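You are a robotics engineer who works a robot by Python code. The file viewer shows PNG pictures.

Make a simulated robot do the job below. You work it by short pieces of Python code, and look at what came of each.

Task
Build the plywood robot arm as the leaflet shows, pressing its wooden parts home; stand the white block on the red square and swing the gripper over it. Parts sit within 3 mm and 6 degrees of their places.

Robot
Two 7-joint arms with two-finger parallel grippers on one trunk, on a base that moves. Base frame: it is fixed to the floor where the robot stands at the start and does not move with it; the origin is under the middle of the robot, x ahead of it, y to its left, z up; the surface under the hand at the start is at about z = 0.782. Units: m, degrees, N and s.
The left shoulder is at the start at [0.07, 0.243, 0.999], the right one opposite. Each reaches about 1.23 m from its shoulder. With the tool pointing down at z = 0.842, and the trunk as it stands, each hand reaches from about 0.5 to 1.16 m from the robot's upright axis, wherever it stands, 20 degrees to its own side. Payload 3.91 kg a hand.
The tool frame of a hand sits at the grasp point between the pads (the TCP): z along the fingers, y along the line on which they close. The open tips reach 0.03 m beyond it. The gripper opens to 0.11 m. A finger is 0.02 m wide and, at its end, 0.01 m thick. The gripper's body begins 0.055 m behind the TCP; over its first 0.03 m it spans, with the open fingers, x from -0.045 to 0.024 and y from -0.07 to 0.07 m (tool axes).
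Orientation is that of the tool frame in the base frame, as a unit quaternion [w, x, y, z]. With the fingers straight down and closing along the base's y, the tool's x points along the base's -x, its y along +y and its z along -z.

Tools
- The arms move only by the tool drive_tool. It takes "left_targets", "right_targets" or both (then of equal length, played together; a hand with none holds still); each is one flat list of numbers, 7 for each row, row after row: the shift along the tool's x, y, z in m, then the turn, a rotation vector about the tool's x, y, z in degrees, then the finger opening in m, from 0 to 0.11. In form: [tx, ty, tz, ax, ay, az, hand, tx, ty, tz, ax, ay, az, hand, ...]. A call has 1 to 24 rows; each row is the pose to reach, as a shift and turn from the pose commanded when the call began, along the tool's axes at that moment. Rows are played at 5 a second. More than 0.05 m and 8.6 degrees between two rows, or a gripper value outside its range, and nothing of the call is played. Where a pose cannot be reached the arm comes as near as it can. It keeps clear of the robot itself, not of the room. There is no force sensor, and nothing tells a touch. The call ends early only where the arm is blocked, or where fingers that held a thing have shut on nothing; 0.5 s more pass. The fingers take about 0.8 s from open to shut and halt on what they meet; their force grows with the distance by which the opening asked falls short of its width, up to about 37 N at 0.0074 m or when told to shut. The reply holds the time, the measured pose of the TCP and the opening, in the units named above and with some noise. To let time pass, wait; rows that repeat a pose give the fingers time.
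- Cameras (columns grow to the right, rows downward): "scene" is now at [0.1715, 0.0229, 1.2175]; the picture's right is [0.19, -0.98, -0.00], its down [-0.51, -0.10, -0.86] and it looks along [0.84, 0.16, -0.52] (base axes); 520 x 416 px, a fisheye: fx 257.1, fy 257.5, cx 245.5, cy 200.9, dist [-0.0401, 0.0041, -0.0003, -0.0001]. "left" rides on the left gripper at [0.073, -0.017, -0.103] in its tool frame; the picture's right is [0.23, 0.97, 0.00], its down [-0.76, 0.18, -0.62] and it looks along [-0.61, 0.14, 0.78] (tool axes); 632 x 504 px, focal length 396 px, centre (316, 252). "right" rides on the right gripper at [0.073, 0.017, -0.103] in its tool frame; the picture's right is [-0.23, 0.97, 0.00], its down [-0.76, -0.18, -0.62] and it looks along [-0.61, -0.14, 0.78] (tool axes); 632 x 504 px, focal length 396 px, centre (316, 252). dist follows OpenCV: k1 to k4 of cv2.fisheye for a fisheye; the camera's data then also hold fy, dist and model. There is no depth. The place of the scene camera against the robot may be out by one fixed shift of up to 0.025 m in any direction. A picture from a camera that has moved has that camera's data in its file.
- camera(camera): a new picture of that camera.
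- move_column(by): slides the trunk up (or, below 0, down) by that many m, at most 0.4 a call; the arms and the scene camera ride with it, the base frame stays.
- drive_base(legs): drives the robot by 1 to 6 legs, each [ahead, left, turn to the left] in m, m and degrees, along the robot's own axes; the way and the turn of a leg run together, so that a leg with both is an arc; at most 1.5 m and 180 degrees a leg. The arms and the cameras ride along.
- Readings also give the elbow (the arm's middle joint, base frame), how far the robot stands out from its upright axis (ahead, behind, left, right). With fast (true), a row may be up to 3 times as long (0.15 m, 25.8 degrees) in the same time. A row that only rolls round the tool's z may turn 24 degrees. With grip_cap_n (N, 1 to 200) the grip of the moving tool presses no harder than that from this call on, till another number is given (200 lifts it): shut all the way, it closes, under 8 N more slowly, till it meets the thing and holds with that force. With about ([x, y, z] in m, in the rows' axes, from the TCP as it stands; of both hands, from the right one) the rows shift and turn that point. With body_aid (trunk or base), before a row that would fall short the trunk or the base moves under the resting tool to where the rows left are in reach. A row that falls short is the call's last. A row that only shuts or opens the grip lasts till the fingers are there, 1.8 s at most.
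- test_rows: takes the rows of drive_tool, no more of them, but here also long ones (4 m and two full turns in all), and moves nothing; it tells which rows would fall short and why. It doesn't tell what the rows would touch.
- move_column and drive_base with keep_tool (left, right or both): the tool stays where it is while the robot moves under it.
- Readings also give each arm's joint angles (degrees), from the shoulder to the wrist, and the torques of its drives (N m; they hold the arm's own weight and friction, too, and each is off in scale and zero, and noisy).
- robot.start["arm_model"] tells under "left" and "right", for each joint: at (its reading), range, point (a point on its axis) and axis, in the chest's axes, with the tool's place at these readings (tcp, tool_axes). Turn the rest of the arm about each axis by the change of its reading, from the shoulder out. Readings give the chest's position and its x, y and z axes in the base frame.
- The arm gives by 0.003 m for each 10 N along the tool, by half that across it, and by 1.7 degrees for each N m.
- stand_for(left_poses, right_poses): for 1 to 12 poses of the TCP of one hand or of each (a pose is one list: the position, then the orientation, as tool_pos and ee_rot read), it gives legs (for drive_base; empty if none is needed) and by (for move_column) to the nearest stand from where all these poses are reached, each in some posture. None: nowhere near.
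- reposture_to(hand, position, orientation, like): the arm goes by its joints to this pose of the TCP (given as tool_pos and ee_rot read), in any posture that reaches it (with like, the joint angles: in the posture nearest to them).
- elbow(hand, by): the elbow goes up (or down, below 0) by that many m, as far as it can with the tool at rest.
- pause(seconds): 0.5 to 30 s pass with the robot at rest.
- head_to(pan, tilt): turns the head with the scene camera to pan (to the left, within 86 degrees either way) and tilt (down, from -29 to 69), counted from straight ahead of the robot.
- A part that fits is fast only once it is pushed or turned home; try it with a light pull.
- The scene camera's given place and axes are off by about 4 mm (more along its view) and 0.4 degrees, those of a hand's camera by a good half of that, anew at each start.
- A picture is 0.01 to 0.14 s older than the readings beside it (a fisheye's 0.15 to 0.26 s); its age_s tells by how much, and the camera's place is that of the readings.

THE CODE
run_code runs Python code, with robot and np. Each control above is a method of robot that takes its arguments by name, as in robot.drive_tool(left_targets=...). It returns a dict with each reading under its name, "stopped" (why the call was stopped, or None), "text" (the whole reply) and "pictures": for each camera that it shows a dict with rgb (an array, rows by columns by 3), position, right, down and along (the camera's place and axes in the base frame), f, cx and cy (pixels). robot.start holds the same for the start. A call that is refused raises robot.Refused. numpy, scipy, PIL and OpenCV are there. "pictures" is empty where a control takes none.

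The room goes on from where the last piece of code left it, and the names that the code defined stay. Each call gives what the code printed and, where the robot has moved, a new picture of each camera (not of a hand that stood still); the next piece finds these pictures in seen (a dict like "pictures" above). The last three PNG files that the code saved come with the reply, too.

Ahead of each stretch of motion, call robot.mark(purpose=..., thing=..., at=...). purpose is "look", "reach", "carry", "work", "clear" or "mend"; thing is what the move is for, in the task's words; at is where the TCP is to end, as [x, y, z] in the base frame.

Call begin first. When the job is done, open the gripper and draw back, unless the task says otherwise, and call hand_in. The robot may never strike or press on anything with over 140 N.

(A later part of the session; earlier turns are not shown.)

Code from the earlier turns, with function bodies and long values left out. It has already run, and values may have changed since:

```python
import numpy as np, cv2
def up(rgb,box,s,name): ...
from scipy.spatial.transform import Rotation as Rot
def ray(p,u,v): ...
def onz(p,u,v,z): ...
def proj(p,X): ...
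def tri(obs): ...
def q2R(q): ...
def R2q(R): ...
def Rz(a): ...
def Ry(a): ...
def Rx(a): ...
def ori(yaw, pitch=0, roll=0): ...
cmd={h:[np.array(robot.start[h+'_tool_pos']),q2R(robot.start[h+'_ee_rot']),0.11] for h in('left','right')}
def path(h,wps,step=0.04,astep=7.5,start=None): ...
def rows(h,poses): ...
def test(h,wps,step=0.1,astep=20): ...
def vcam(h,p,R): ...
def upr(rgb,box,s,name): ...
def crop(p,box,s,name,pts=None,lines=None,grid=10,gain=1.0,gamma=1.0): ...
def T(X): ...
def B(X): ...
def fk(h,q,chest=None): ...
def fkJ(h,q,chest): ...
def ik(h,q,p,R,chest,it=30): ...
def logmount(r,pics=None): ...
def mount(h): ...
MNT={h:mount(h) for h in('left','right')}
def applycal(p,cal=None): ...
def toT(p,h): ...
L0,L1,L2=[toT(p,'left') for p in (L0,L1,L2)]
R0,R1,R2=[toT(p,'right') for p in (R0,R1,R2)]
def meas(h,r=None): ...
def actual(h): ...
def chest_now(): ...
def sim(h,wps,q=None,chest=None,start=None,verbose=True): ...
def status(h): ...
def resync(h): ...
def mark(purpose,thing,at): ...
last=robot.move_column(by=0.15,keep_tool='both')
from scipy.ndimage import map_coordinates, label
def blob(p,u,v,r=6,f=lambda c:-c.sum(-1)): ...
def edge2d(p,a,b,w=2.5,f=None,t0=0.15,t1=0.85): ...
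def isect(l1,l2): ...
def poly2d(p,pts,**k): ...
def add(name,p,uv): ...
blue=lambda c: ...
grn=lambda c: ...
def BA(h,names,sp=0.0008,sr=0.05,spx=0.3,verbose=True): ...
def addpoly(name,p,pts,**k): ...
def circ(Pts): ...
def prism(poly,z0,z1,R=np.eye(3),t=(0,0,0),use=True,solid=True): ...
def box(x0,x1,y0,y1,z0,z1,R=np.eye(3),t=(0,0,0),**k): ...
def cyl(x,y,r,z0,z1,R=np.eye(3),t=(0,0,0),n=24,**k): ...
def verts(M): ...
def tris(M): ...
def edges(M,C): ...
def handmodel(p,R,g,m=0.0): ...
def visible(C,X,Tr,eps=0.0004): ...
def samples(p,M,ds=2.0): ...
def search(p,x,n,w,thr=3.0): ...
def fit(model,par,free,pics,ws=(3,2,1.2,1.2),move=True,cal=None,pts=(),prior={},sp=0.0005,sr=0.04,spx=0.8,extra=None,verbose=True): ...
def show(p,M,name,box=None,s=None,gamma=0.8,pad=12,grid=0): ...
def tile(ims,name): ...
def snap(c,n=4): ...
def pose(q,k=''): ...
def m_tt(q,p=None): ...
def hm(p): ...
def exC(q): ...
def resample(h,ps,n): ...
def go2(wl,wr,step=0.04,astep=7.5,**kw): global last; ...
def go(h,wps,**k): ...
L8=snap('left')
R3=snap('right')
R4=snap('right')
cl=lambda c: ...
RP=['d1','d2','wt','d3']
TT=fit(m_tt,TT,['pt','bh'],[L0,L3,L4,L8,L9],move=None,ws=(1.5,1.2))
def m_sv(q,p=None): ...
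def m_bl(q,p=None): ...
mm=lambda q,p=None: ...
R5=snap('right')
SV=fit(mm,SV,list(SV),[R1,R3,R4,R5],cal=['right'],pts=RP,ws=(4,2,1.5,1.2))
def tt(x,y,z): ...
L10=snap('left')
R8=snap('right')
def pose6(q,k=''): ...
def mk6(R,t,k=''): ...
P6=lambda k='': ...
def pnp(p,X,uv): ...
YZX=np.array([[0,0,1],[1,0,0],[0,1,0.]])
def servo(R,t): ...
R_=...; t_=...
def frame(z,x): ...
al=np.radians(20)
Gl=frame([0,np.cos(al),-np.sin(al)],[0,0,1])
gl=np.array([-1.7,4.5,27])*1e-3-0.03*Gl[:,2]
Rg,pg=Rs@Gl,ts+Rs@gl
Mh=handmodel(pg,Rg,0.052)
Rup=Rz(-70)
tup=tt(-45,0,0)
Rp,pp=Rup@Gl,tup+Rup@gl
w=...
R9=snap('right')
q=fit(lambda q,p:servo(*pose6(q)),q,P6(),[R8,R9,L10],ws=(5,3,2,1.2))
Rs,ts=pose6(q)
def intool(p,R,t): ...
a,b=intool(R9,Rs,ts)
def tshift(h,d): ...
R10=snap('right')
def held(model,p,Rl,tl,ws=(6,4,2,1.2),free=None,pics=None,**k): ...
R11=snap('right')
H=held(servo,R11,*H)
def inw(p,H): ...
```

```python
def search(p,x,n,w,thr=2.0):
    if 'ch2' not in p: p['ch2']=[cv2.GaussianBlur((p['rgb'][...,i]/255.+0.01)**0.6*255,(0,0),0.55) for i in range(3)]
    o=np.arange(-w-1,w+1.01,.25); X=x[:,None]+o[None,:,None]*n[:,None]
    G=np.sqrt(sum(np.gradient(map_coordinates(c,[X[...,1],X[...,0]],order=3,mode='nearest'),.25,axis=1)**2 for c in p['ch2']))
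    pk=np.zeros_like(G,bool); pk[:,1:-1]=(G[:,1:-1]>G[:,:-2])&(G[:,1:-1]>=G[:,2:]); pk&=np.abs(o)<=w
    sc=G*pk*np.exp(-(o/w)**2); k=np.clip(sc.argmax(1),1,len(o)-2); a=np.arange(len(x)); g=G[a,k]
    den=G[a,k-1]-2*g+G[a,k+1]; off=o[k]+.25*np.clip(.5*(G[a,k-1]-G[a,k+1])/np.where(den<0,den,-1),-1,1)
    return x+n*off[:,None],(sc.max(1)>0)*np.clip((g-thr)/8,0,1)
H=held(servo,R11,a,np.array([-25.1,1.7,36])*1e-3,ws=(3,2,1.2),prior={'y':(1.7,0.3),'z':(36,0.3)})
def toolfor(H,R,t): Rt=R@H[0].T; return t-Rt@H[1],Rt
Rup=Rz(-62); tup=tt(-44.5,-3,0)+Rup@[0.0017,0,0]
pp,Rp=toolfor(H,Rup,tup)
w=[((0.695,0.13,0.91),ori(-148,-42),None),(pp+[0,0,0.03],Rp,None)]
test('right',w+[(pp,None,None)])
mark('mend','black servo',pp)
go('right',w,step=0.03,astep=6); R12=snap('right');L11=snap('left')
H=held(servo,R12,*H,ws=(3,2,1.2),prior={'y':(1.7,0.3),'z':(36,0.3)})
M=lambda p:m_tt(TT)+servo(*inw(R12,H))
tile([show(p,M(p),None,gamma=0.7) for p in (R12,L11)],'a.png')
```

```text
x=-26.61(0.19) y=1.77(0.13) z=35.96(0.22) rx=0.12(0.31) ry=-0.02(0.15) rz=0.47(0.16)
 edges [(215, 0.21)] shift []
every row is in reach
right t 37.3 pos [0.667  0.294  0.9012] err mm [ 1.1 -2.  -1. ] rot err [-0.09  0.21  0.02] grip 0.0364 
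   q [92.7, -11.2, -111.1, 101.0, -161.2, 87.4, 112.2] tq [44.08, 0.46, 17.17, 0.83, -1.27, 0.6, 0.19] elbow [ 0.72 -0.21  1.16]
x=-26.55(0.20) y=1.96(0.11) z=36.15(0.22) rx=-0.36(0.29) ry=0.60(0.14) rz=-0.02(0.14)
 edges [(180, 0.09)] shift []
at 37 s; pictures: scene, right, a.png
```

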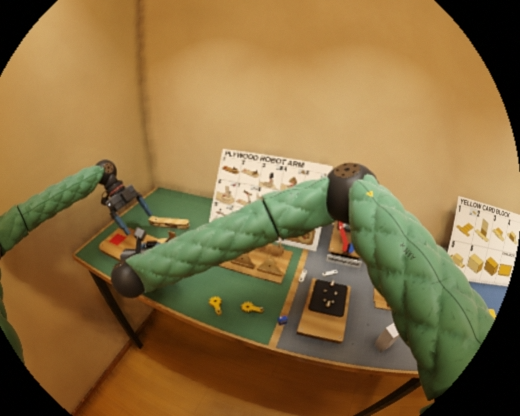

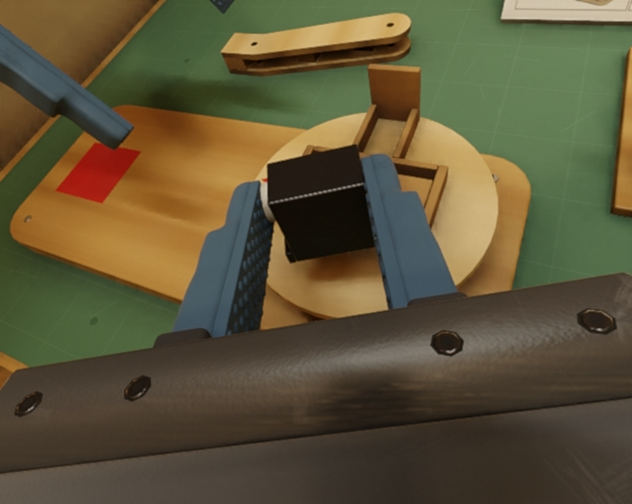

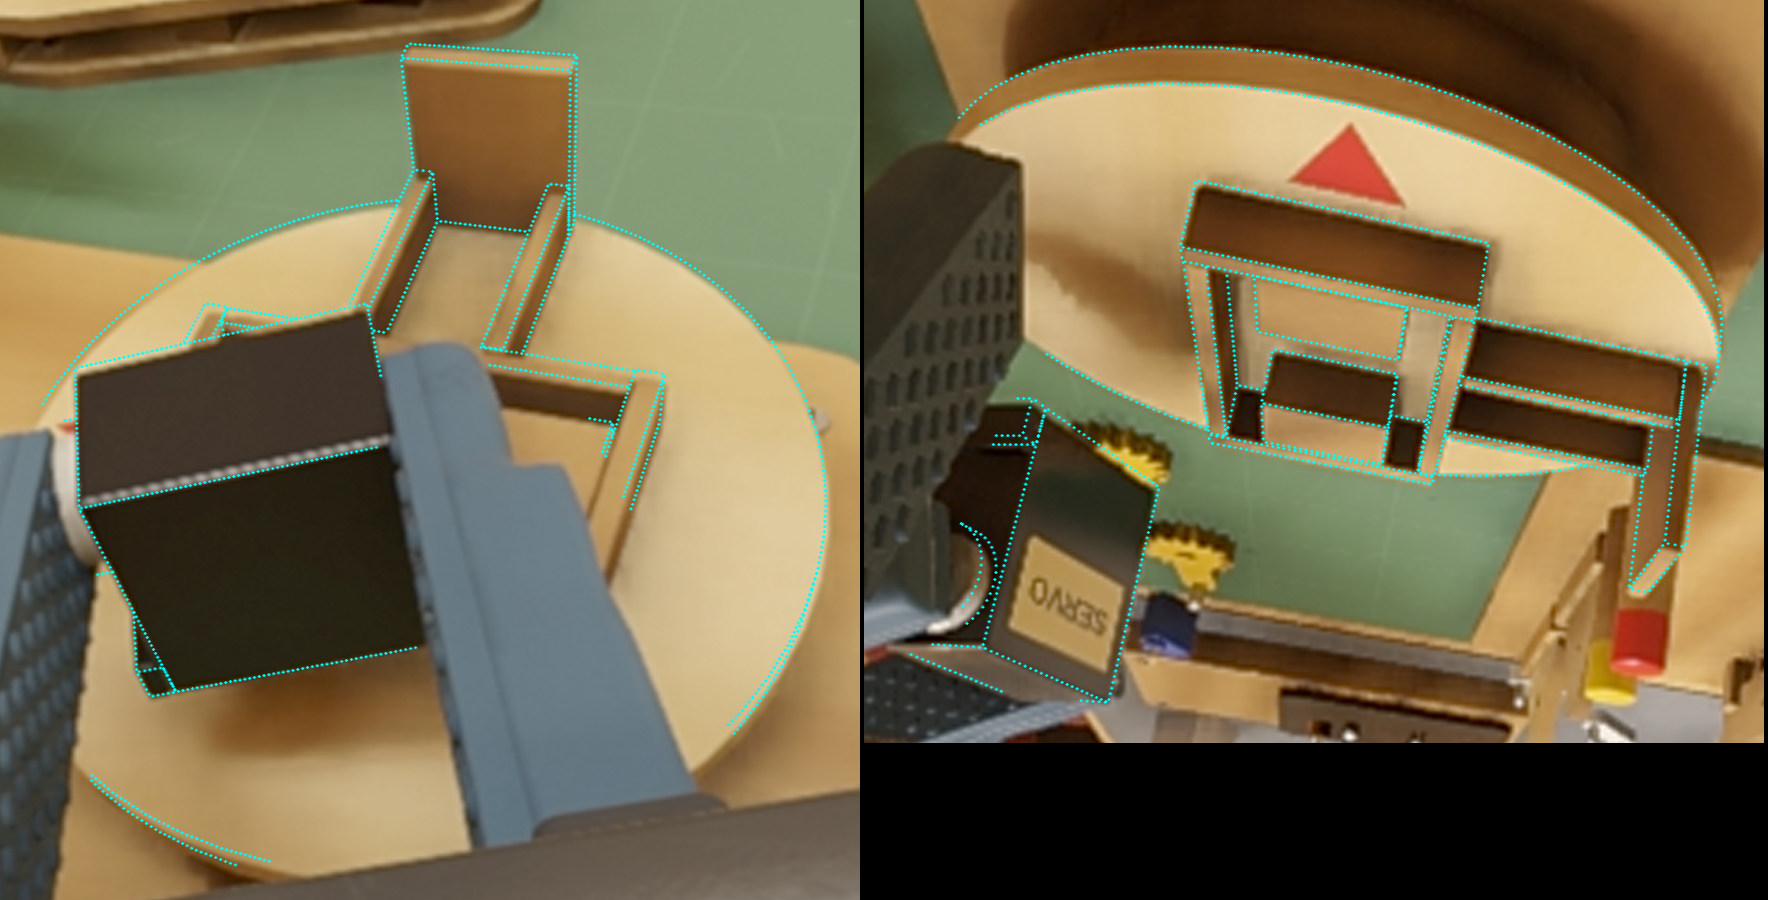

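```python
def quiet(M): return [dict(m,use=False) for m in M]
def locate(static,model,H,ph,others=(),free=None,prior={},ws=(4,2.5,1.5,1.2),sq=None,sfree=(),**k):
    q=mk6(*H,'h'); q.update(sq or {})
    st=None if callable(static) else static
    def m(q,_):
        return (st if st is not None else static(q))+model(*inw(ph,pose6(q,'h')))
    q=fit(m,q,(P6('h') if free is None else list(free))+list(sfree),[ph]+list(others),ws=ws,prior=prior,**k)
    H=pose6(q,'h'); return H,inw(ph,H),q
def delta(W,Rt,t,label=''):
    print(label,'off mm',((W[1]-t)*1e3).round(2),'deg',np.degrees(Rot.from_matrix(W[0]@Rt.T).as_rotvec()).round(2))
def cmdfor(h,W,Rt,t,rot=True):
    D=Rt@W[0].T if rot else np.eye(3); return t+D@(cmd[h][0]-W[1]),D@cmd[h][1]
qa=dict(SV); qa.update(mk6(Rs,ts,'l')); qa.update(mk6(*H,'h')); MT=m_tt(TT)
def ma(q,p):
    if any(p is x for x in (R1,R3,R4,R5)): return mm(q)
    if any(p is x for x in (R8,R9)): return servo(*pose6(q,'l'))
    if p is L10: return servo(*pose6(q,'l'))+MT
    return MT+servo(*inw(R12,pose6(q,'h')))
qa=fit(ma,qa,list(SV)+P6('l')+P6('h'),[R1,R3,R4,R5,R8,R9,R12,L10,L11],cal=['right'],pts=RP,ws=(3,2,1.2),prior={'hy':(1.7,0.2)},spx=1.2)
SV={k:qa[k] for k in SV}; H=pose6(qa,'h'); W=inw(R12,H); delta(W,Rup,tup)
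p1,R1_=cmdfor('right',W,Rup,tup)
go('right',[(p1+[0,0,0.008],R1_,None,0.012),(p1+[0,0,0.0],None,None,0.004)]); R13=snap('right');L12=snap('left')
H,W,_=locate(MT,servo,H,R13,[L12],free=[]); delta(W,Rup,tup)
tile([show(p,MT+servo(*W),None,gamma=0.7) for p in (R13,L12)],'a.png')
```

```text
x=667.19(0.34) y=-329.28(0.46) z=779.15(1.26) a=84.14(0.20) l=33.18(0.20) w=19.92(0.13) h=41.03(0.45) bx=651.19(0.37) by=-401.25(0.62) bz=779.87(1.08) ba=-50.03(0.19) bw=36.26(0.16) bh=83.51(0.43) lx=760.29(0.30) ly=23.34(0.47) lz=793.86(0.34) lrx=0.02(0.23) lry=-0.11(0.21) lrz=0.04(0.17) hx=-26.05(0.35) hy=1.68(0.18) hz=36.45(0.42) hrx=0.44(0.35) hry=0.19(0.20) hrz=-0.01(0.21)
 edges [(274, 0.25), (347, 0.17), (459, 0.14), (368, 0.14), (236, 0.21), (306, 0.16), (834, 0.28), (1070, 0.29), (1113, 0.3)] shift [[-0.3, 0.4, -0.4], [0.1, -0.1, 0.4], [-0.1, -0.2, -0.4], [-0.0, 0.2, 0.2], [0.3, 0.1, 0.2], [-0.5, -0.3, 0.1], [0.3, 0.2, 0.4], [0.4, -0.2, -0.4], [-0.2, -0.4, -0.2], [0.4, 0.4, -0.3]]
 cal right [ 0.22 -0.24  0.51  0.13  0.19  0.08] sd [0.44 0.32 0.41 0.08 0.08 0.08]
 off mm [ 1.19 -1.28 31.29] deg [ 0.26 -0.48  0.06]
right t 38.5 pos [0.6645 0.2955 0.8733] err mm [-0.5 -2.   2.1] rot err [ 0.26 -0.32  0.08] grip 0.0364 
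   q [90.5, -11.9, -112.8, 99.7, -163.3, 87.3, 113.1] tq [44.74, -0.65, 17.74, 2.6, -1.21, 0.41, 0.35] elbow [ 0.72 -0.2   1.14]

 edges [(1331, 0.28), (1048, 0.27)] shift [[0.9, 0.3, 0.2], [-0.3, -0.5, -0.1]]
 off mm [-0.88 -0.41  1.43] deg [ 0.33 -0.48  0.06]
at 39 s; pictures: scene, right, a.png
```

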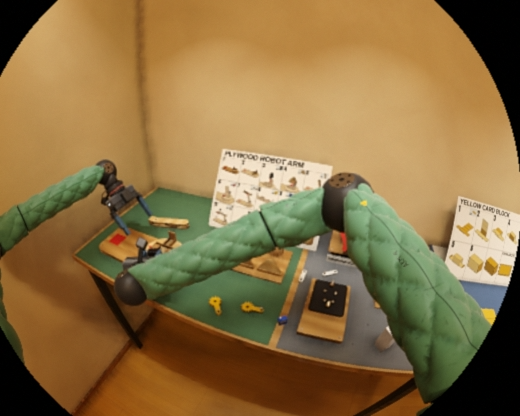

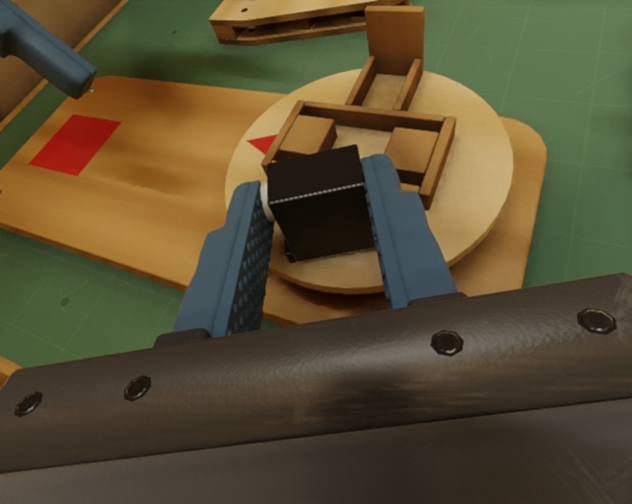

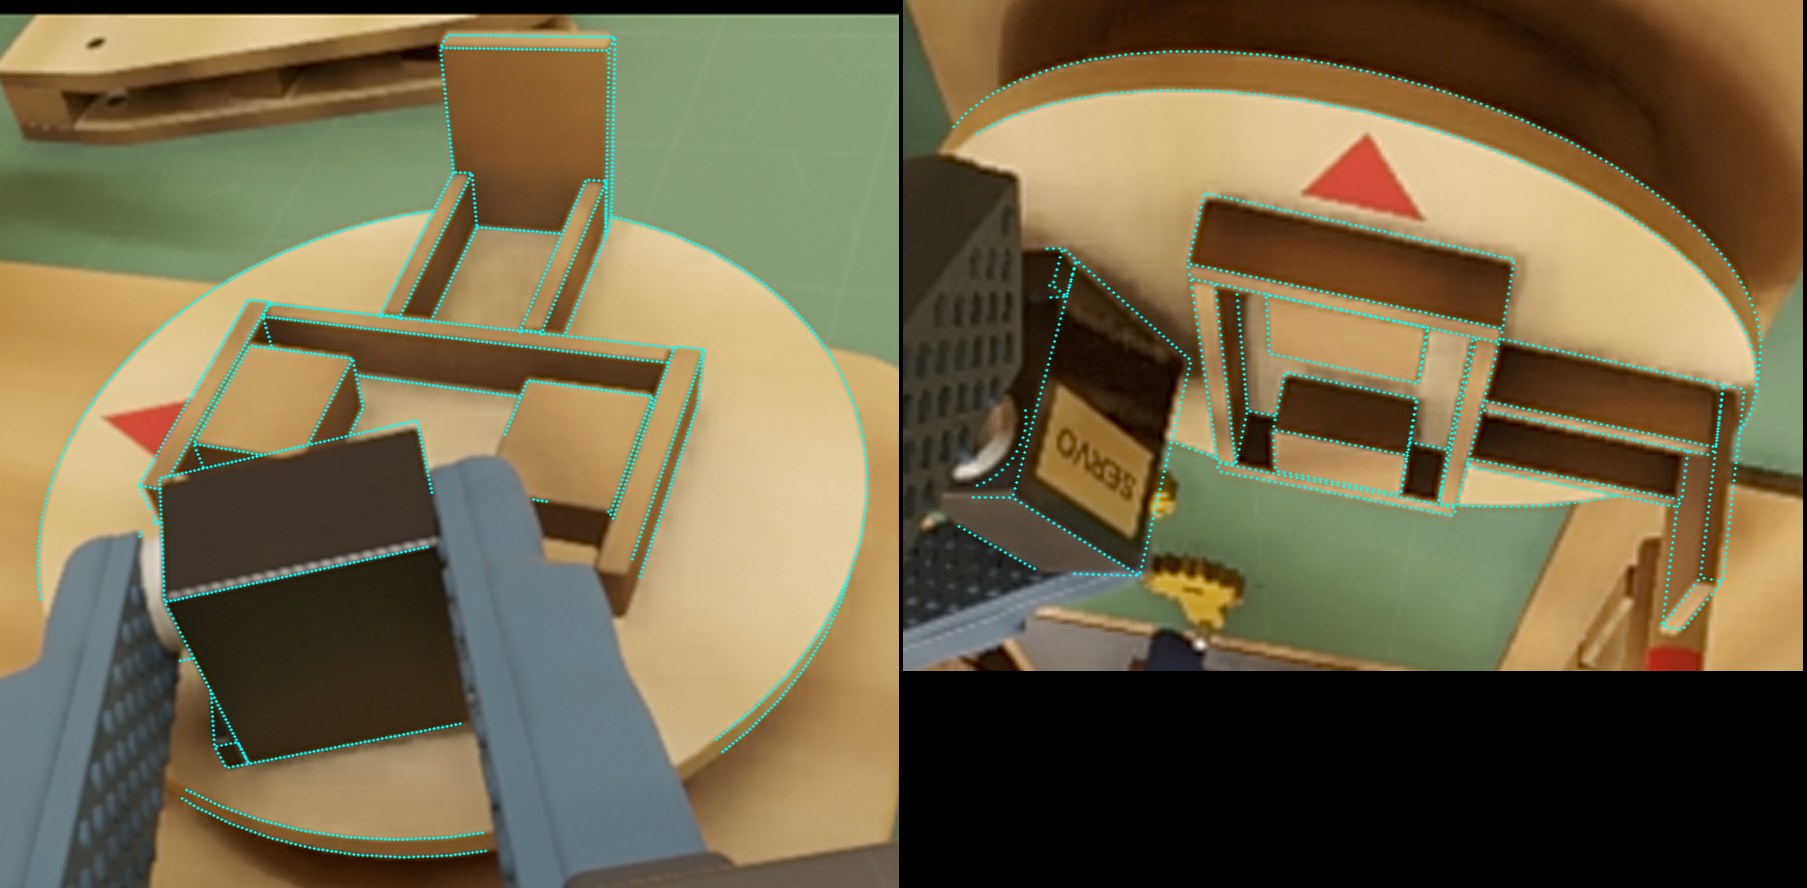

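```python
go('right',[(cmd['right'][0]+[0,0,-0.0013],None,None),(None,None,0.06)],quiet=True)
Rs,ts=Rz(-62),np.r_[W[1][:2],TT['z']*1e-3]
mark('mend','black servo',ts+[0,0,0.047])
go2([((0.755,0.43,0.94),ori(-85,28),0.1),((0.72,0.37,0.97),ori(-72,12),0.07),(ts+[0,0,0.095],ori(-62),0.045,0.03)],
    [(tshift('right',(5,0,-45)),None,0.07,0.023),((0.62,0.2,0.9),ori(-140,-70),0.09),((0.63,0.135,0.86),ori(-118,-68),0.11,0.025)])
L13=snap('left');R14=snap('right')
q=dict(x=ts[0]*1e3,y=ts[1]*1e3,z=TT['z'],a=-62)
q=fit(lambda q,p:MT+servo(*pose(q)),q,['x','y','a'],[L13,R14],ws=(5,3,2,1.2))
tile([show(p,MT+servo(*pose(q)),None,gamma=0.7) for p in (L13,R14)],'a.png')
```

```text
STOPPED None t: 42.0
left_tool_pos: [0.6119, 0.4879, 0.9548]
left_ee_rot: [0.055, 0.462, 0.884, -0.031]
left_grip_width: 0.0597
left_joint angles: [77.8, 72.8, -75.4, 113.4, 91.9, -88.3, -38.5]
left_joint torques: [28.78, 7.69, 18.32, 1.66, 0.38, -0.11, 0.07]
left_elbow: [0.1045, 0.607, 1.1193]
right_tool_pos: [0.5662, 0.3151, 0.8921]
right_ee_rot: [-0.275, 0.719, 0.397, 0.499]
right_grip_width: 0.1005
right_joint angles: [122.2, -18.9, -134.3, 119.9, -164.1, 70.7, 148.6]
right_joint torques: [37.1, 12.34, 7.77, -2.47, -0.55, 0.88, 0.25]
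right_elbow: [0.6453, -0.0212, 1.396]
right hand out of reach, approached as far as the arm can: row 7 (row 7: joint 5 at its end (1 is at the shoulder); short by 0.022 m and 6.0 degrees)
left joints allow a turn about the tool's z of: [130.0, -210.0]
right joints allow a turn about the tool's z of: [30.0, 0.0]
trunk travel left (down, up): [-0.595, 0.345]
robot x, y, heading: [0.16, -0.1821, 23.6]
stands out: [0.739, 0.27, 0.843, 0.323]
chest position: [0.1679, -0.1758, 1.1492]
chest axes: [[0.9183, 0.3958, -0.0082], [-0.3959, 0.9183, -0.0058], [0.0052, 0.0086, 0.9999]]
head pan, tilt: [11.0, 30.7]
Traceback (most recent call last):
  File "code35", line 5, in <module>
    go2([((0.755,0.43,0.94),ori(-85,28),0.1),((0.72,0.37,0.97),ori(-72,12),0.07),(ts+[0,0,0.095],ori(-62),0.045,0.03)],
    ~~~^^^^^^^^^^^^^^^^^^^^^^^^^^^^^^^^^^^^^^^^^^^^^^^^^^^^^^^^^^^^^^^^^^^^^^^^^^^^^^^^^^^^^^^^^^^^^^^^^^^^^^^^^^^^^^^^
  File "code23", line 16, in go2
    if r['stopped'] or 'short' in r['text']: print('STOPPED',r['stopped'],r['text']); raise RuntimeError('stopped')
                                                                                      ^^^^^^^^^^^^^^^^^^^^^^^^^^^^^
RuntimeError: stopped
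at 42 s; pictures: scene, right, left
```

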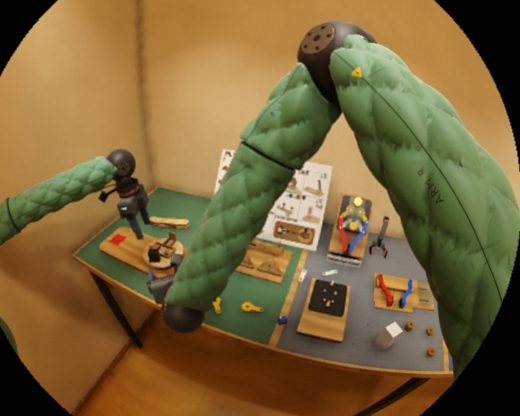

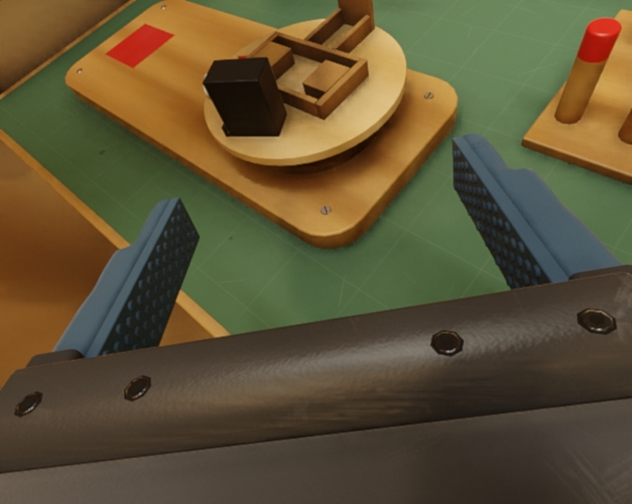

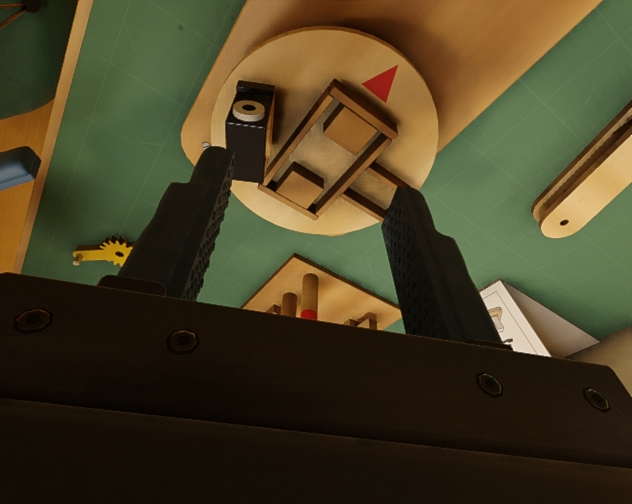

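```python
def resync(h):
    p,R=actual(h); pm,Rm=meas(h); cmd[h][0]=(p+pm)/2; cmd[h][1]=R
for h in cmd: resync(h); cmd[h][2]=last[h+'_grip_width']
print(cmd['right'])
L13=snap('left');R14=snap('right')
q=dict(x=ts[0]*1e3,y=ts[1]*1e3,z=TT['z'],a=-62)
q=fit(lambda q,p:MT+servo(*pose(q)),q,['x','y','a'],[L13,R14],ws=(5,3,2,1.2))
tile([show(p,MT+servo(*pose(q)),None,gamma=0.7) for p in (L13,R14)],'a.png')
for w in ([((0.63,0.135,0.865),ori(-118,-72),0.11)],[((0.62,0.14,0.87),ori(-125,-74),0.11)]):
    sim('right',w);test('right',w); v=dict(hand='right',tp=np.array(w[0][0]),tR=w[0][1],f=396.4,cx=316,cy=252); applycal(v); print(v['position'],proj(v,[tt(44,0,0),tt(44,0,60),tt(0,0,60),tt(-15,35,0),tt(-15,-35,0),tt(-60,0,30)]).round())
```

```text
[array([0.6212, 0.1854, 0.8922]), array([[ 0.2466,  0.7107,  0.6589],
       [ 0.2513, -0.7035,  0.6648],
       [ 0.936 ,  0.0016, -0.3521]]), 0.1005]
x=687.28(0.05) y=305.22(0.07) a=-62.29(0.19)
 edges [(1476, 0.26), (1001, 0.28)] shift [[0.7, 0.6, 0.6], [1.4, 1.2, 1.1]]
q [ 128.    6. -137.  126. -164.   69.  130.] err 0.578 elbow [ 0.583 -0.268  1.528] wrist [ 0.619 -0.068  1.071]
right hand would fall short: row 1 (row 1: joint 5 at its end (1 is at the shoulder); short by 0.058 m and 16.0 degrees; another posture of the arm reaches the last pose; with body_aid the robot looks for a place from which the rows are in reach)
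[0.6097 0.061  0.9663] [[ 369.  -15.]
 [ 357. -131.]
 [ 291.  -98.]
 [ 272.   10.]
 [ 324.   45.]
 [ 219.   10.]]
q [ 130.  -23. -131.  125. -164.   72.  152.] err 0.136 elbow [ 0.568 -0.128  1.445] wrist [0.436 0.049 0.996]
right hand would fall short: row 1 (row 1: joint 5 at its end (1 is at the shoulder); short by 0.051 m and 10.0 degrees; another posture of the arm reaches the last pose; with body_aid the robot looks for a place from which the rows are in reach)
[0.5889 0.0662 0.9687] [[347.   9.]
 [331. -97.]
 [274. -65.]
 [256.  36.]
 [314.  64.]
 [210.  38.]]
at 42 s; pictures: scene, a.png
```

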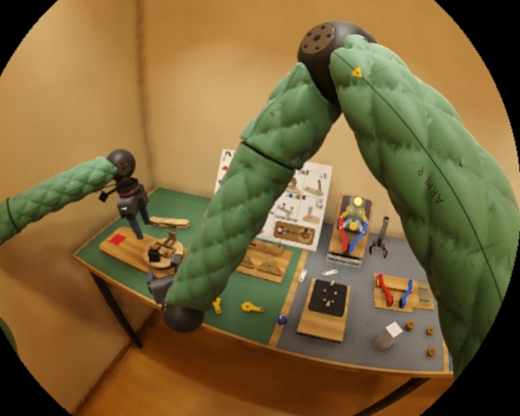

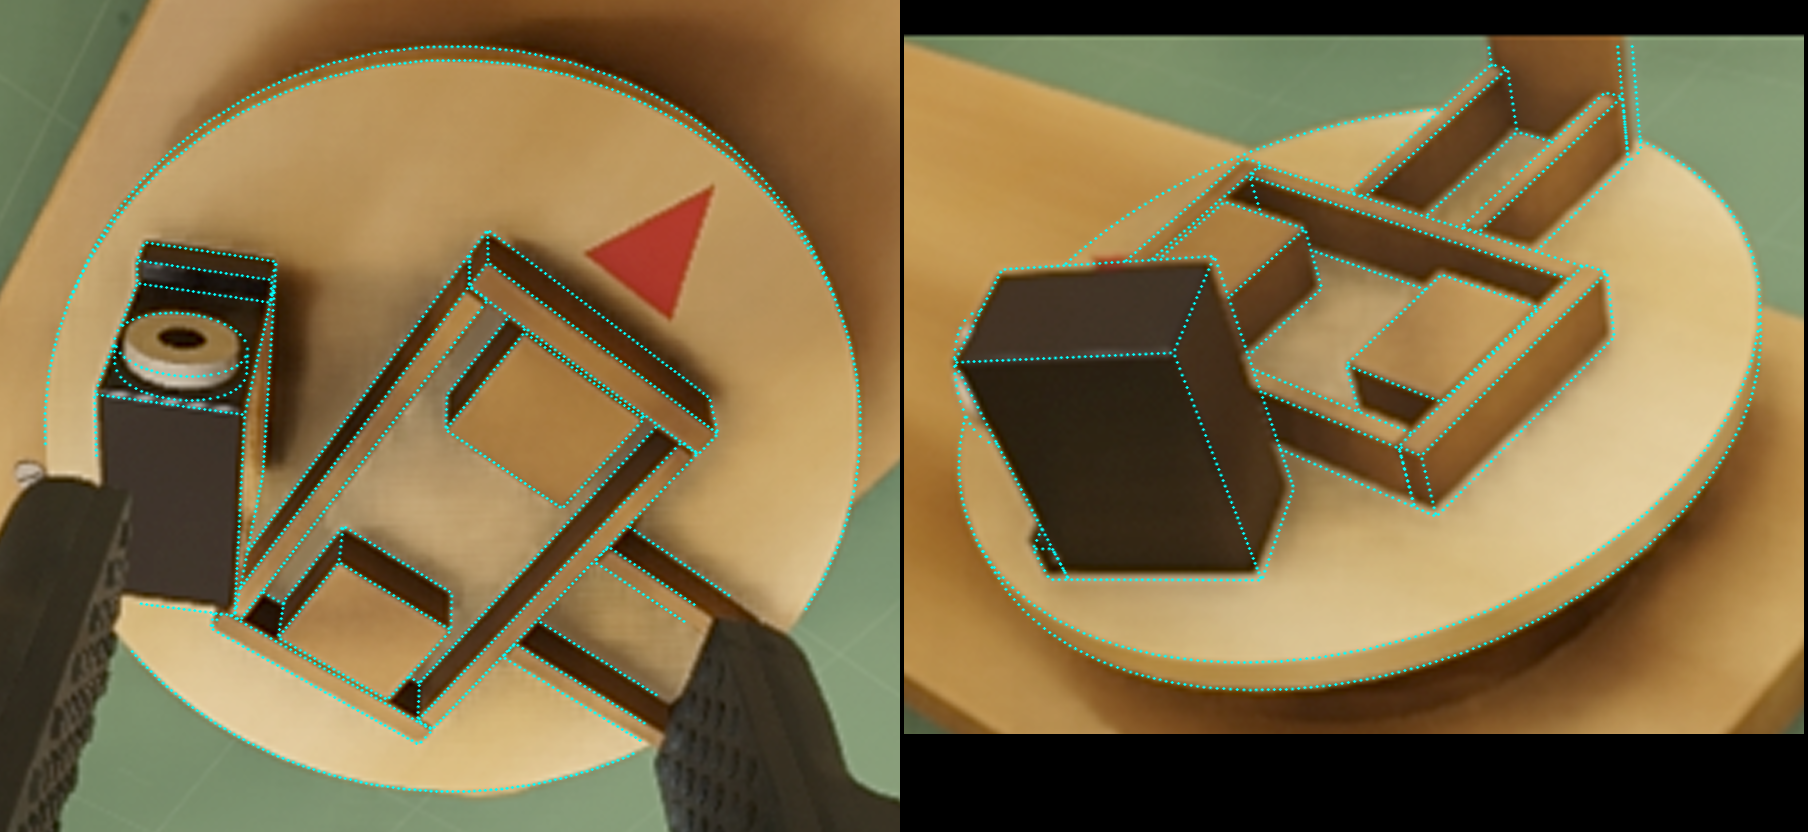

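```python
Rs,ts=pose(q); pg=ts+[0,0,0.046]; Rg=ori(q['a'])
mark('mend','black servo',pg)
w=[(pg+[0,0,0.04],Rg,0.042,0.025),(pg,Rg,0.036,0.02)]
test('left',w)
go('left',w); L14=snap('left');R15=snap('right')
def servo(R,t,q={}):
    l,w,h,f=q.get('l',33.0)/2,q.get('w',19.8)/2,q.get('h',40.2),q.get('f',3.4)
    return [box(-l,l,-w,w,0,h,R,t),box(-l-f,-l,-w,w,0,6.2,R,t),cyl(0,29.7,7.9,-l-f,-l,R@YZX,t)]
q.update(l=33,w=19.8,h=40.2,f=3.4)
q=fit(lambda q,p:MT+servo(*pose(q),q),q,['x','y','a','l','w','h','f'],[L13,R14,L14,R15],ws=(5,3,2,1.2))
H=intool(L14,*pose(q)); print(H)
tile([show(p,MT+servo(*pose(q),q),None,gamma=0.7) for p in (L14,R15)],'a.png')
```

```text
every row is in reach
left t 43.9 pos [0.6862 0.3044 0.8811] err mm [-1.  -0.8  0.2] rot err [ 0.36  0.14 -0.14] grip 0.0355 
   q [73.5, 69.9, -78.9, 117.7, 82.2, -89.0, -26.0] tq [30.09, 9.65, 17.71, 3.06, 0.33, -0.27, 0.03] elbow [0.26 0.56 1.1 ]
x=687.02(0.04) y=305.92(0.05) a=-62.14(0.10) l=33.61(0.08) w=19.66(0.05) h=39.57(0.07) f=2.90(0.06)
 edges [(1477, 0.25), (1040, 0.3), (1656, 0.31), (848, 0.35)] shift [[0.7, 0.7, 0.6], [1.4, 1.2, 0.9], [1.2, 0.2, 0.4], [1.6, 1.3, 0.7]]
(array([[-1.    ,  0.0034,  0.0065],
       [ 0.0034,  1.    ,  0.0001],
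       [-0.0065,  0.0001, -1.    ]]), array([ 0.0013, -0.0001,  0.0464]))
at 44 s; pictures: scene, left, a.png
```

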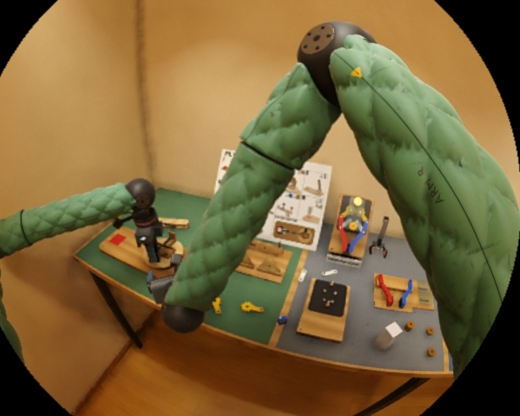

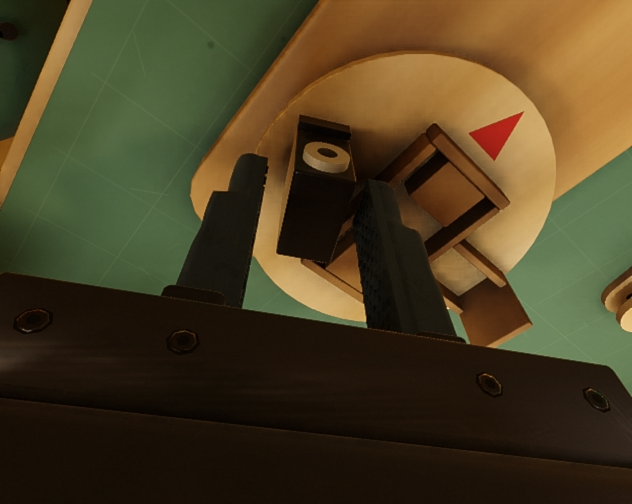

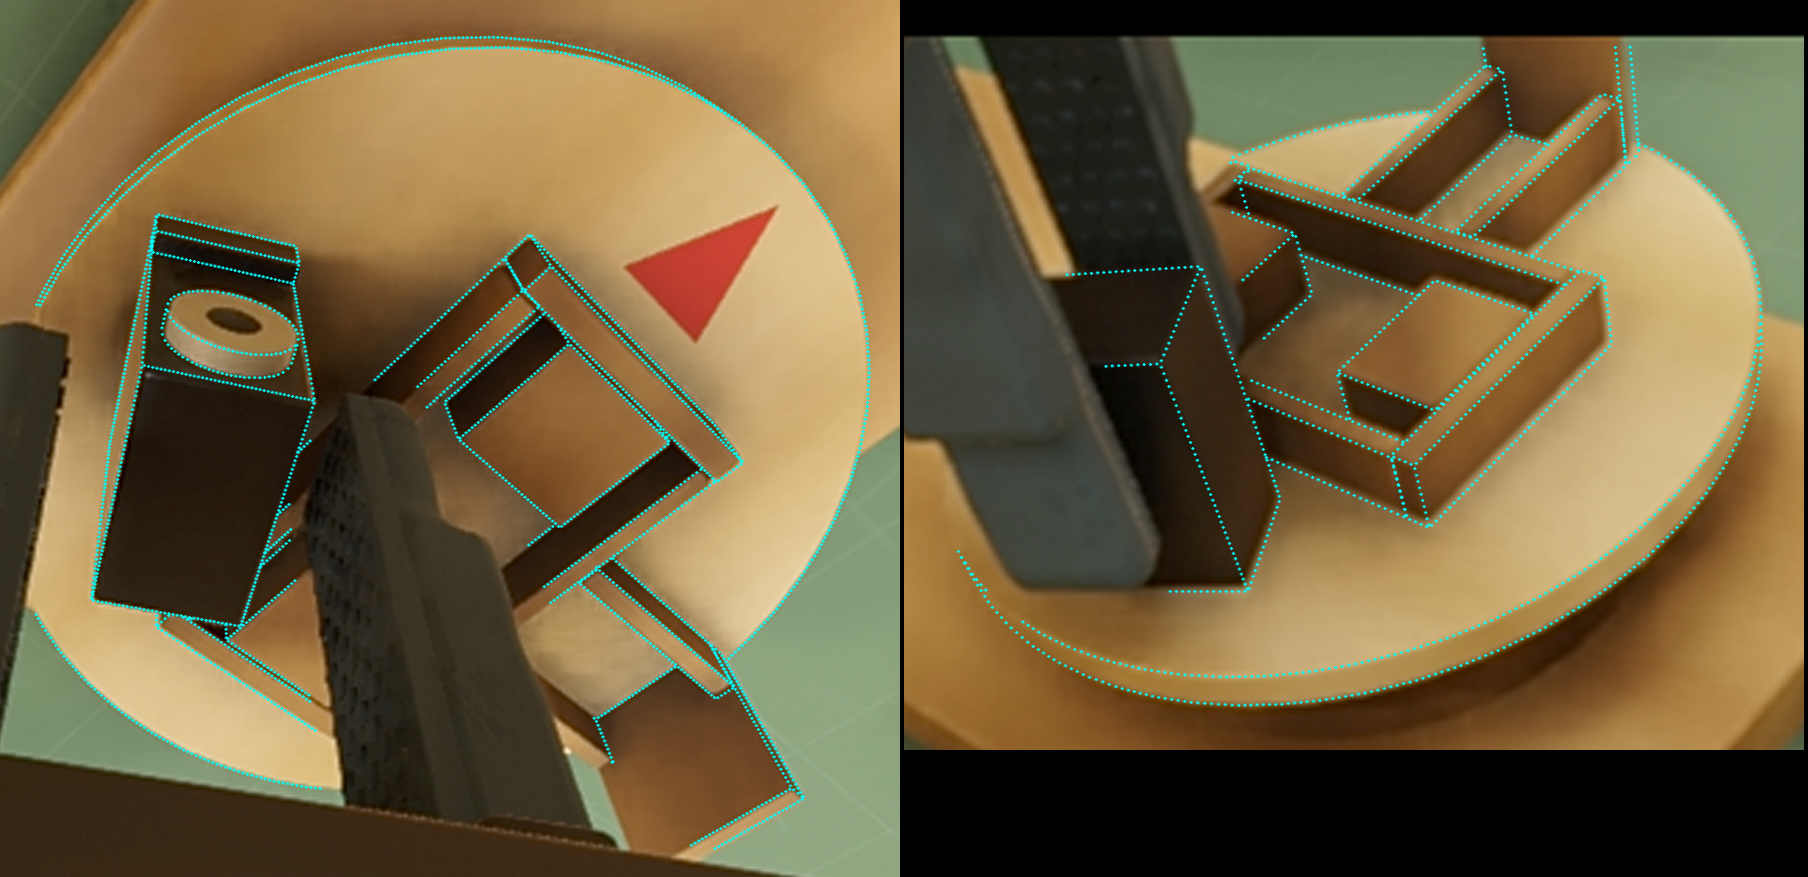

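```python
SQ=dict(l=33.3,w=19.75,h=39.9,f=3.2); sv=lambda R,t:servo(R,t,SQ)
go('left',[(None,None,0.0)],grip_cap_n=200,quiet=True); print(last['left_grip_width'])
Rt=Rz(TT['a']); tgt=tt(43.7,0,0)
ph,Rh=toolfor(H,Rt,tt(40,0,16))
mark('carry','black servo',toolfor(H,Rt,tgt)[0])
go('left',[(cmd['left'][0]+[0,0,0.022],None,None,0.011),(ph+[-0.012,0,0.008],Rh,None,0.02),(ph,None,None,0.008)],astep=7)
L15=snap('left');R16=snap('right')
hp=lambda H,s=0.4,sr=0.3:dict(hx=(H[1][0]*1e3,s),hy=(H[1][1]*1e3,s),hz=(H[1][2]*1e3,s),hrx=(0,sr),hry=(0,sr),hrz=(0,sr))
H,W,_=locate(MT,sv,H,L15,[R16],prior=hp(H),ws=(5,3,2,1.2)); delta(W,Rt,tgt)
tile([show(p,MT+sv(*W),None,gamma=0.7) for p in (L15,R16)],'a.png')
```

```text
0.0189
left t 47.6 pos [0.7757 0.3094 0.897 ] err mm [ 1.9 -0.6 -0.3] rot err [ 0.24 -0.29 -0.31] grip 0.0189 
   q [76.4, 62.1, -78.6, 106.5, 83.1, -91.4, 32.3] tq [36.22, 8.26, 19.03, 2.95, 0.18, -0.22, 0.07] elbow [0.33 0.54 1.09]
hx=1.35(0.08) hy=-0.19(0.08) hz=46.71(0.12) hrx=0.09(0.11) hry=-0.14(0.12) hrz=0.19(0.20)
 edges [(1529, 0.2), (1022, 0.31)] shift [[-0.1, 0.1, 0.0], [1.5, 1.1, 1.0]]
 off mm [-2.04 -0.5  15.01] deg [ 0.15 -0.44 -0.45]
at 48 s; pictures: scene, left, a.png
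```

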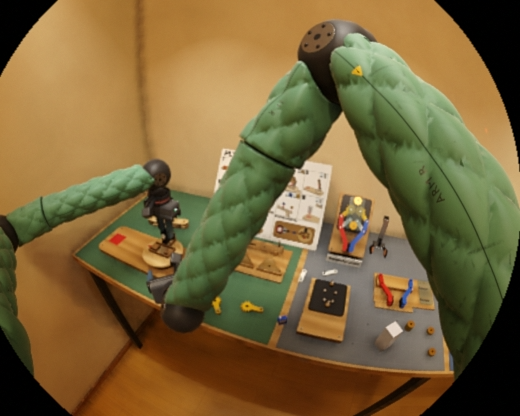

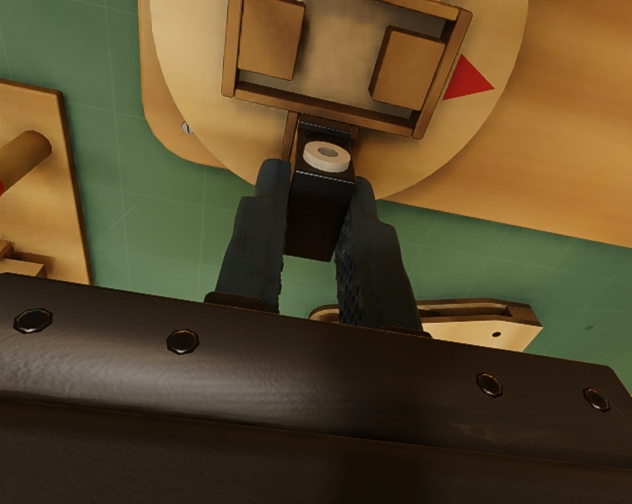

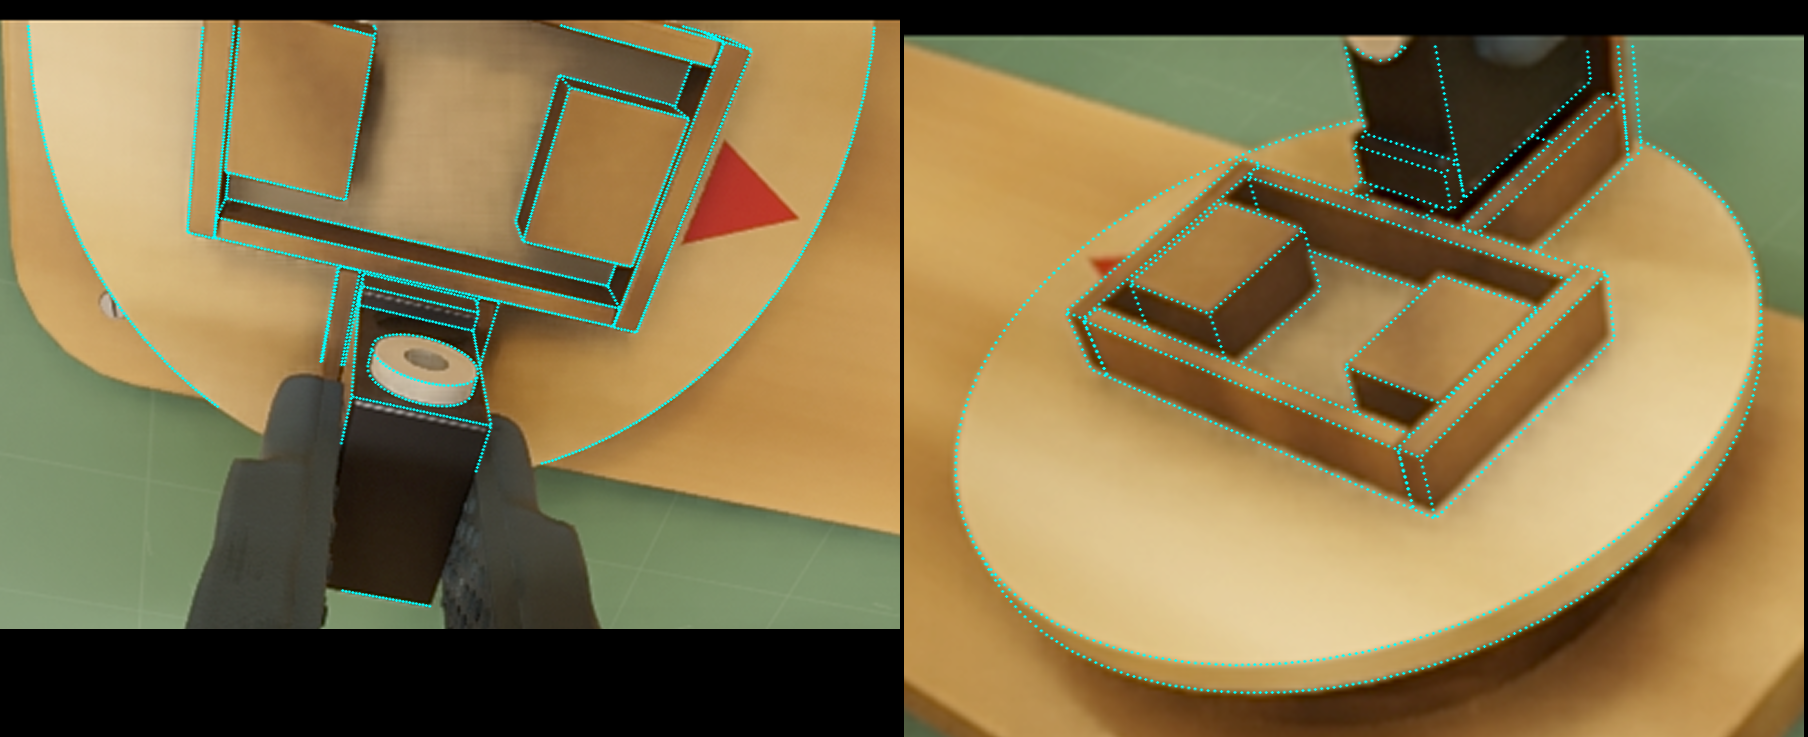

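```python
p1,R1_=cmdfor('left',W,Rt,tgt+[0.0002,0,0])
go('left',[(p1+[0,0,0.0135],R1_,None,0.002),(p1+[0,0,0.006],None,None,0.003)])
L16=snap('left');R17=snap('right')
H,W,_=locate(MT,sv,H,L16,[R17],prior=hp(H),ws=(5,3,2,1.2)); delta(W,Rt,tgt)
tile([show(p,MT+sv(*W),None,gamma=0.7) for p in (L16,R17)],'a.png')
```

```text
left t 48.9 pos [0.778  0.3107 0.8893] err mm [1.5 0.2 1.1] rot err [ 0.06 -0.15 -0.24] grip 0.0189 
   q [75.9, 61.8, -78.6, 105.7, 83.2, -91.1, 32.3] tq [36.54, 7.28, 18.65, 2.53, 0.18, -0.23, 0.09] elbow [0.33 0.54 1.08]
hx=1.32(0.09) hy=-0.30(0.08) hz=46.55(0.16) hrx=0.10(0.11) hry=-0.32(0.11) hrz=0.12(0.21)
 edges [(1520, 0.2), (985, 0.31)] shift [[-0.5, 0.1, 0.5], [1.5, 1.2, 0.8]]
 off mm [-0.38  0.17  7.61] deg [-0.26 -0.18 -0.12]
at 49 s; pictures: scene, left, a.png
```

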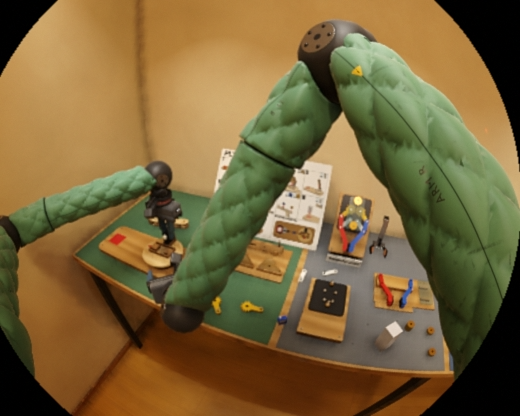

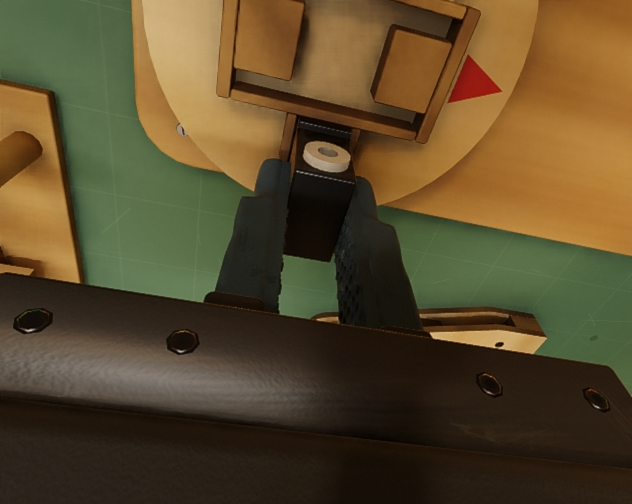

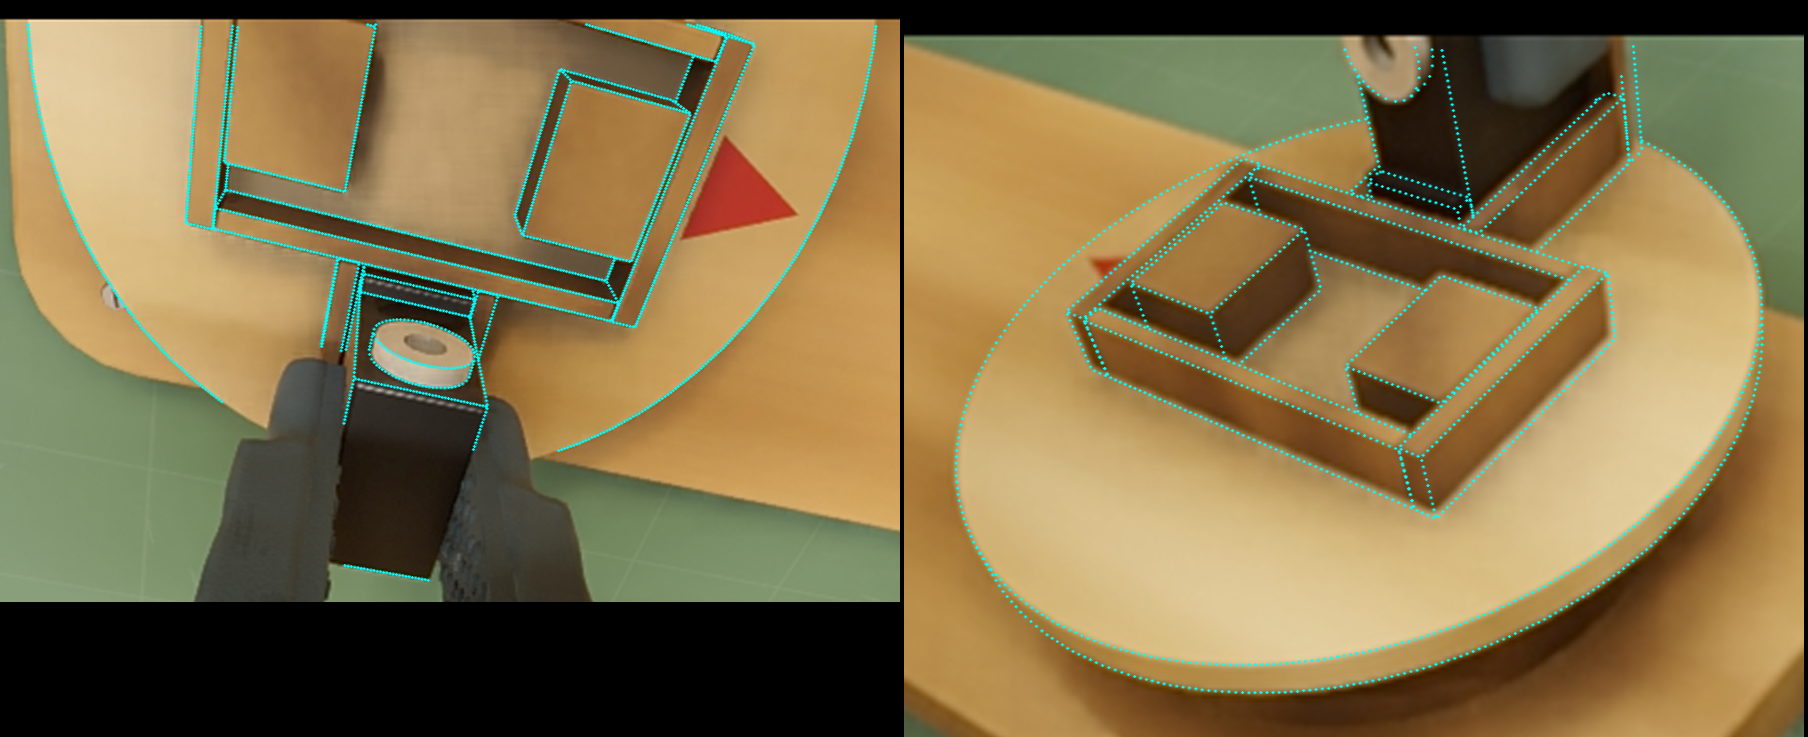

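```python
go('left',[(cmd['left'][0]+[0.0002,0,-0.0105],None,None,0.004)])
L17=snap('left');R18=snap('right')
H,W,_=locate(MT,sv,H,L17,[R18],prior=hp(H),ws=(5,3,2,1.2)); delta(W,Rt,tgt)
crop(R2,(500,70,632,250),7,'a.png');crop(L0,(20,120,320,290),6,'b.png')
```

```text
left t 49.6 pos [0.7765 0.3103 0.8818] err mm [-0.1 -0.3  4.1] rot err [ 0.19 -0.49 -0.16] grip 0.0189 
   q [75.2, 61.8, -78.7, 105.7, 82.5, -90.4, 32.3] tq [28.24, 6.41, 11.85, 3.33, 0.9, -0.46, 0.06] elbow [0.33 0.54 1.08]
hx=1.34(0.10) hy=-0.52(0.11) hz=46.52(0.16) hrx=0.29(0.15) hry=-0.03(0.12) hrz=0.15(0.22)
 edges [(1585, 0.23), (924, 0.32)] shift [[0.1, 0.2, -0.5], [0.9, 1.0, 0.4]]
 off mm [-0.72 -0.03  0.31] deg [-0.42 -0.51 -0.29]
at 50 s; pictures: scene, left, a.png, b.png
```

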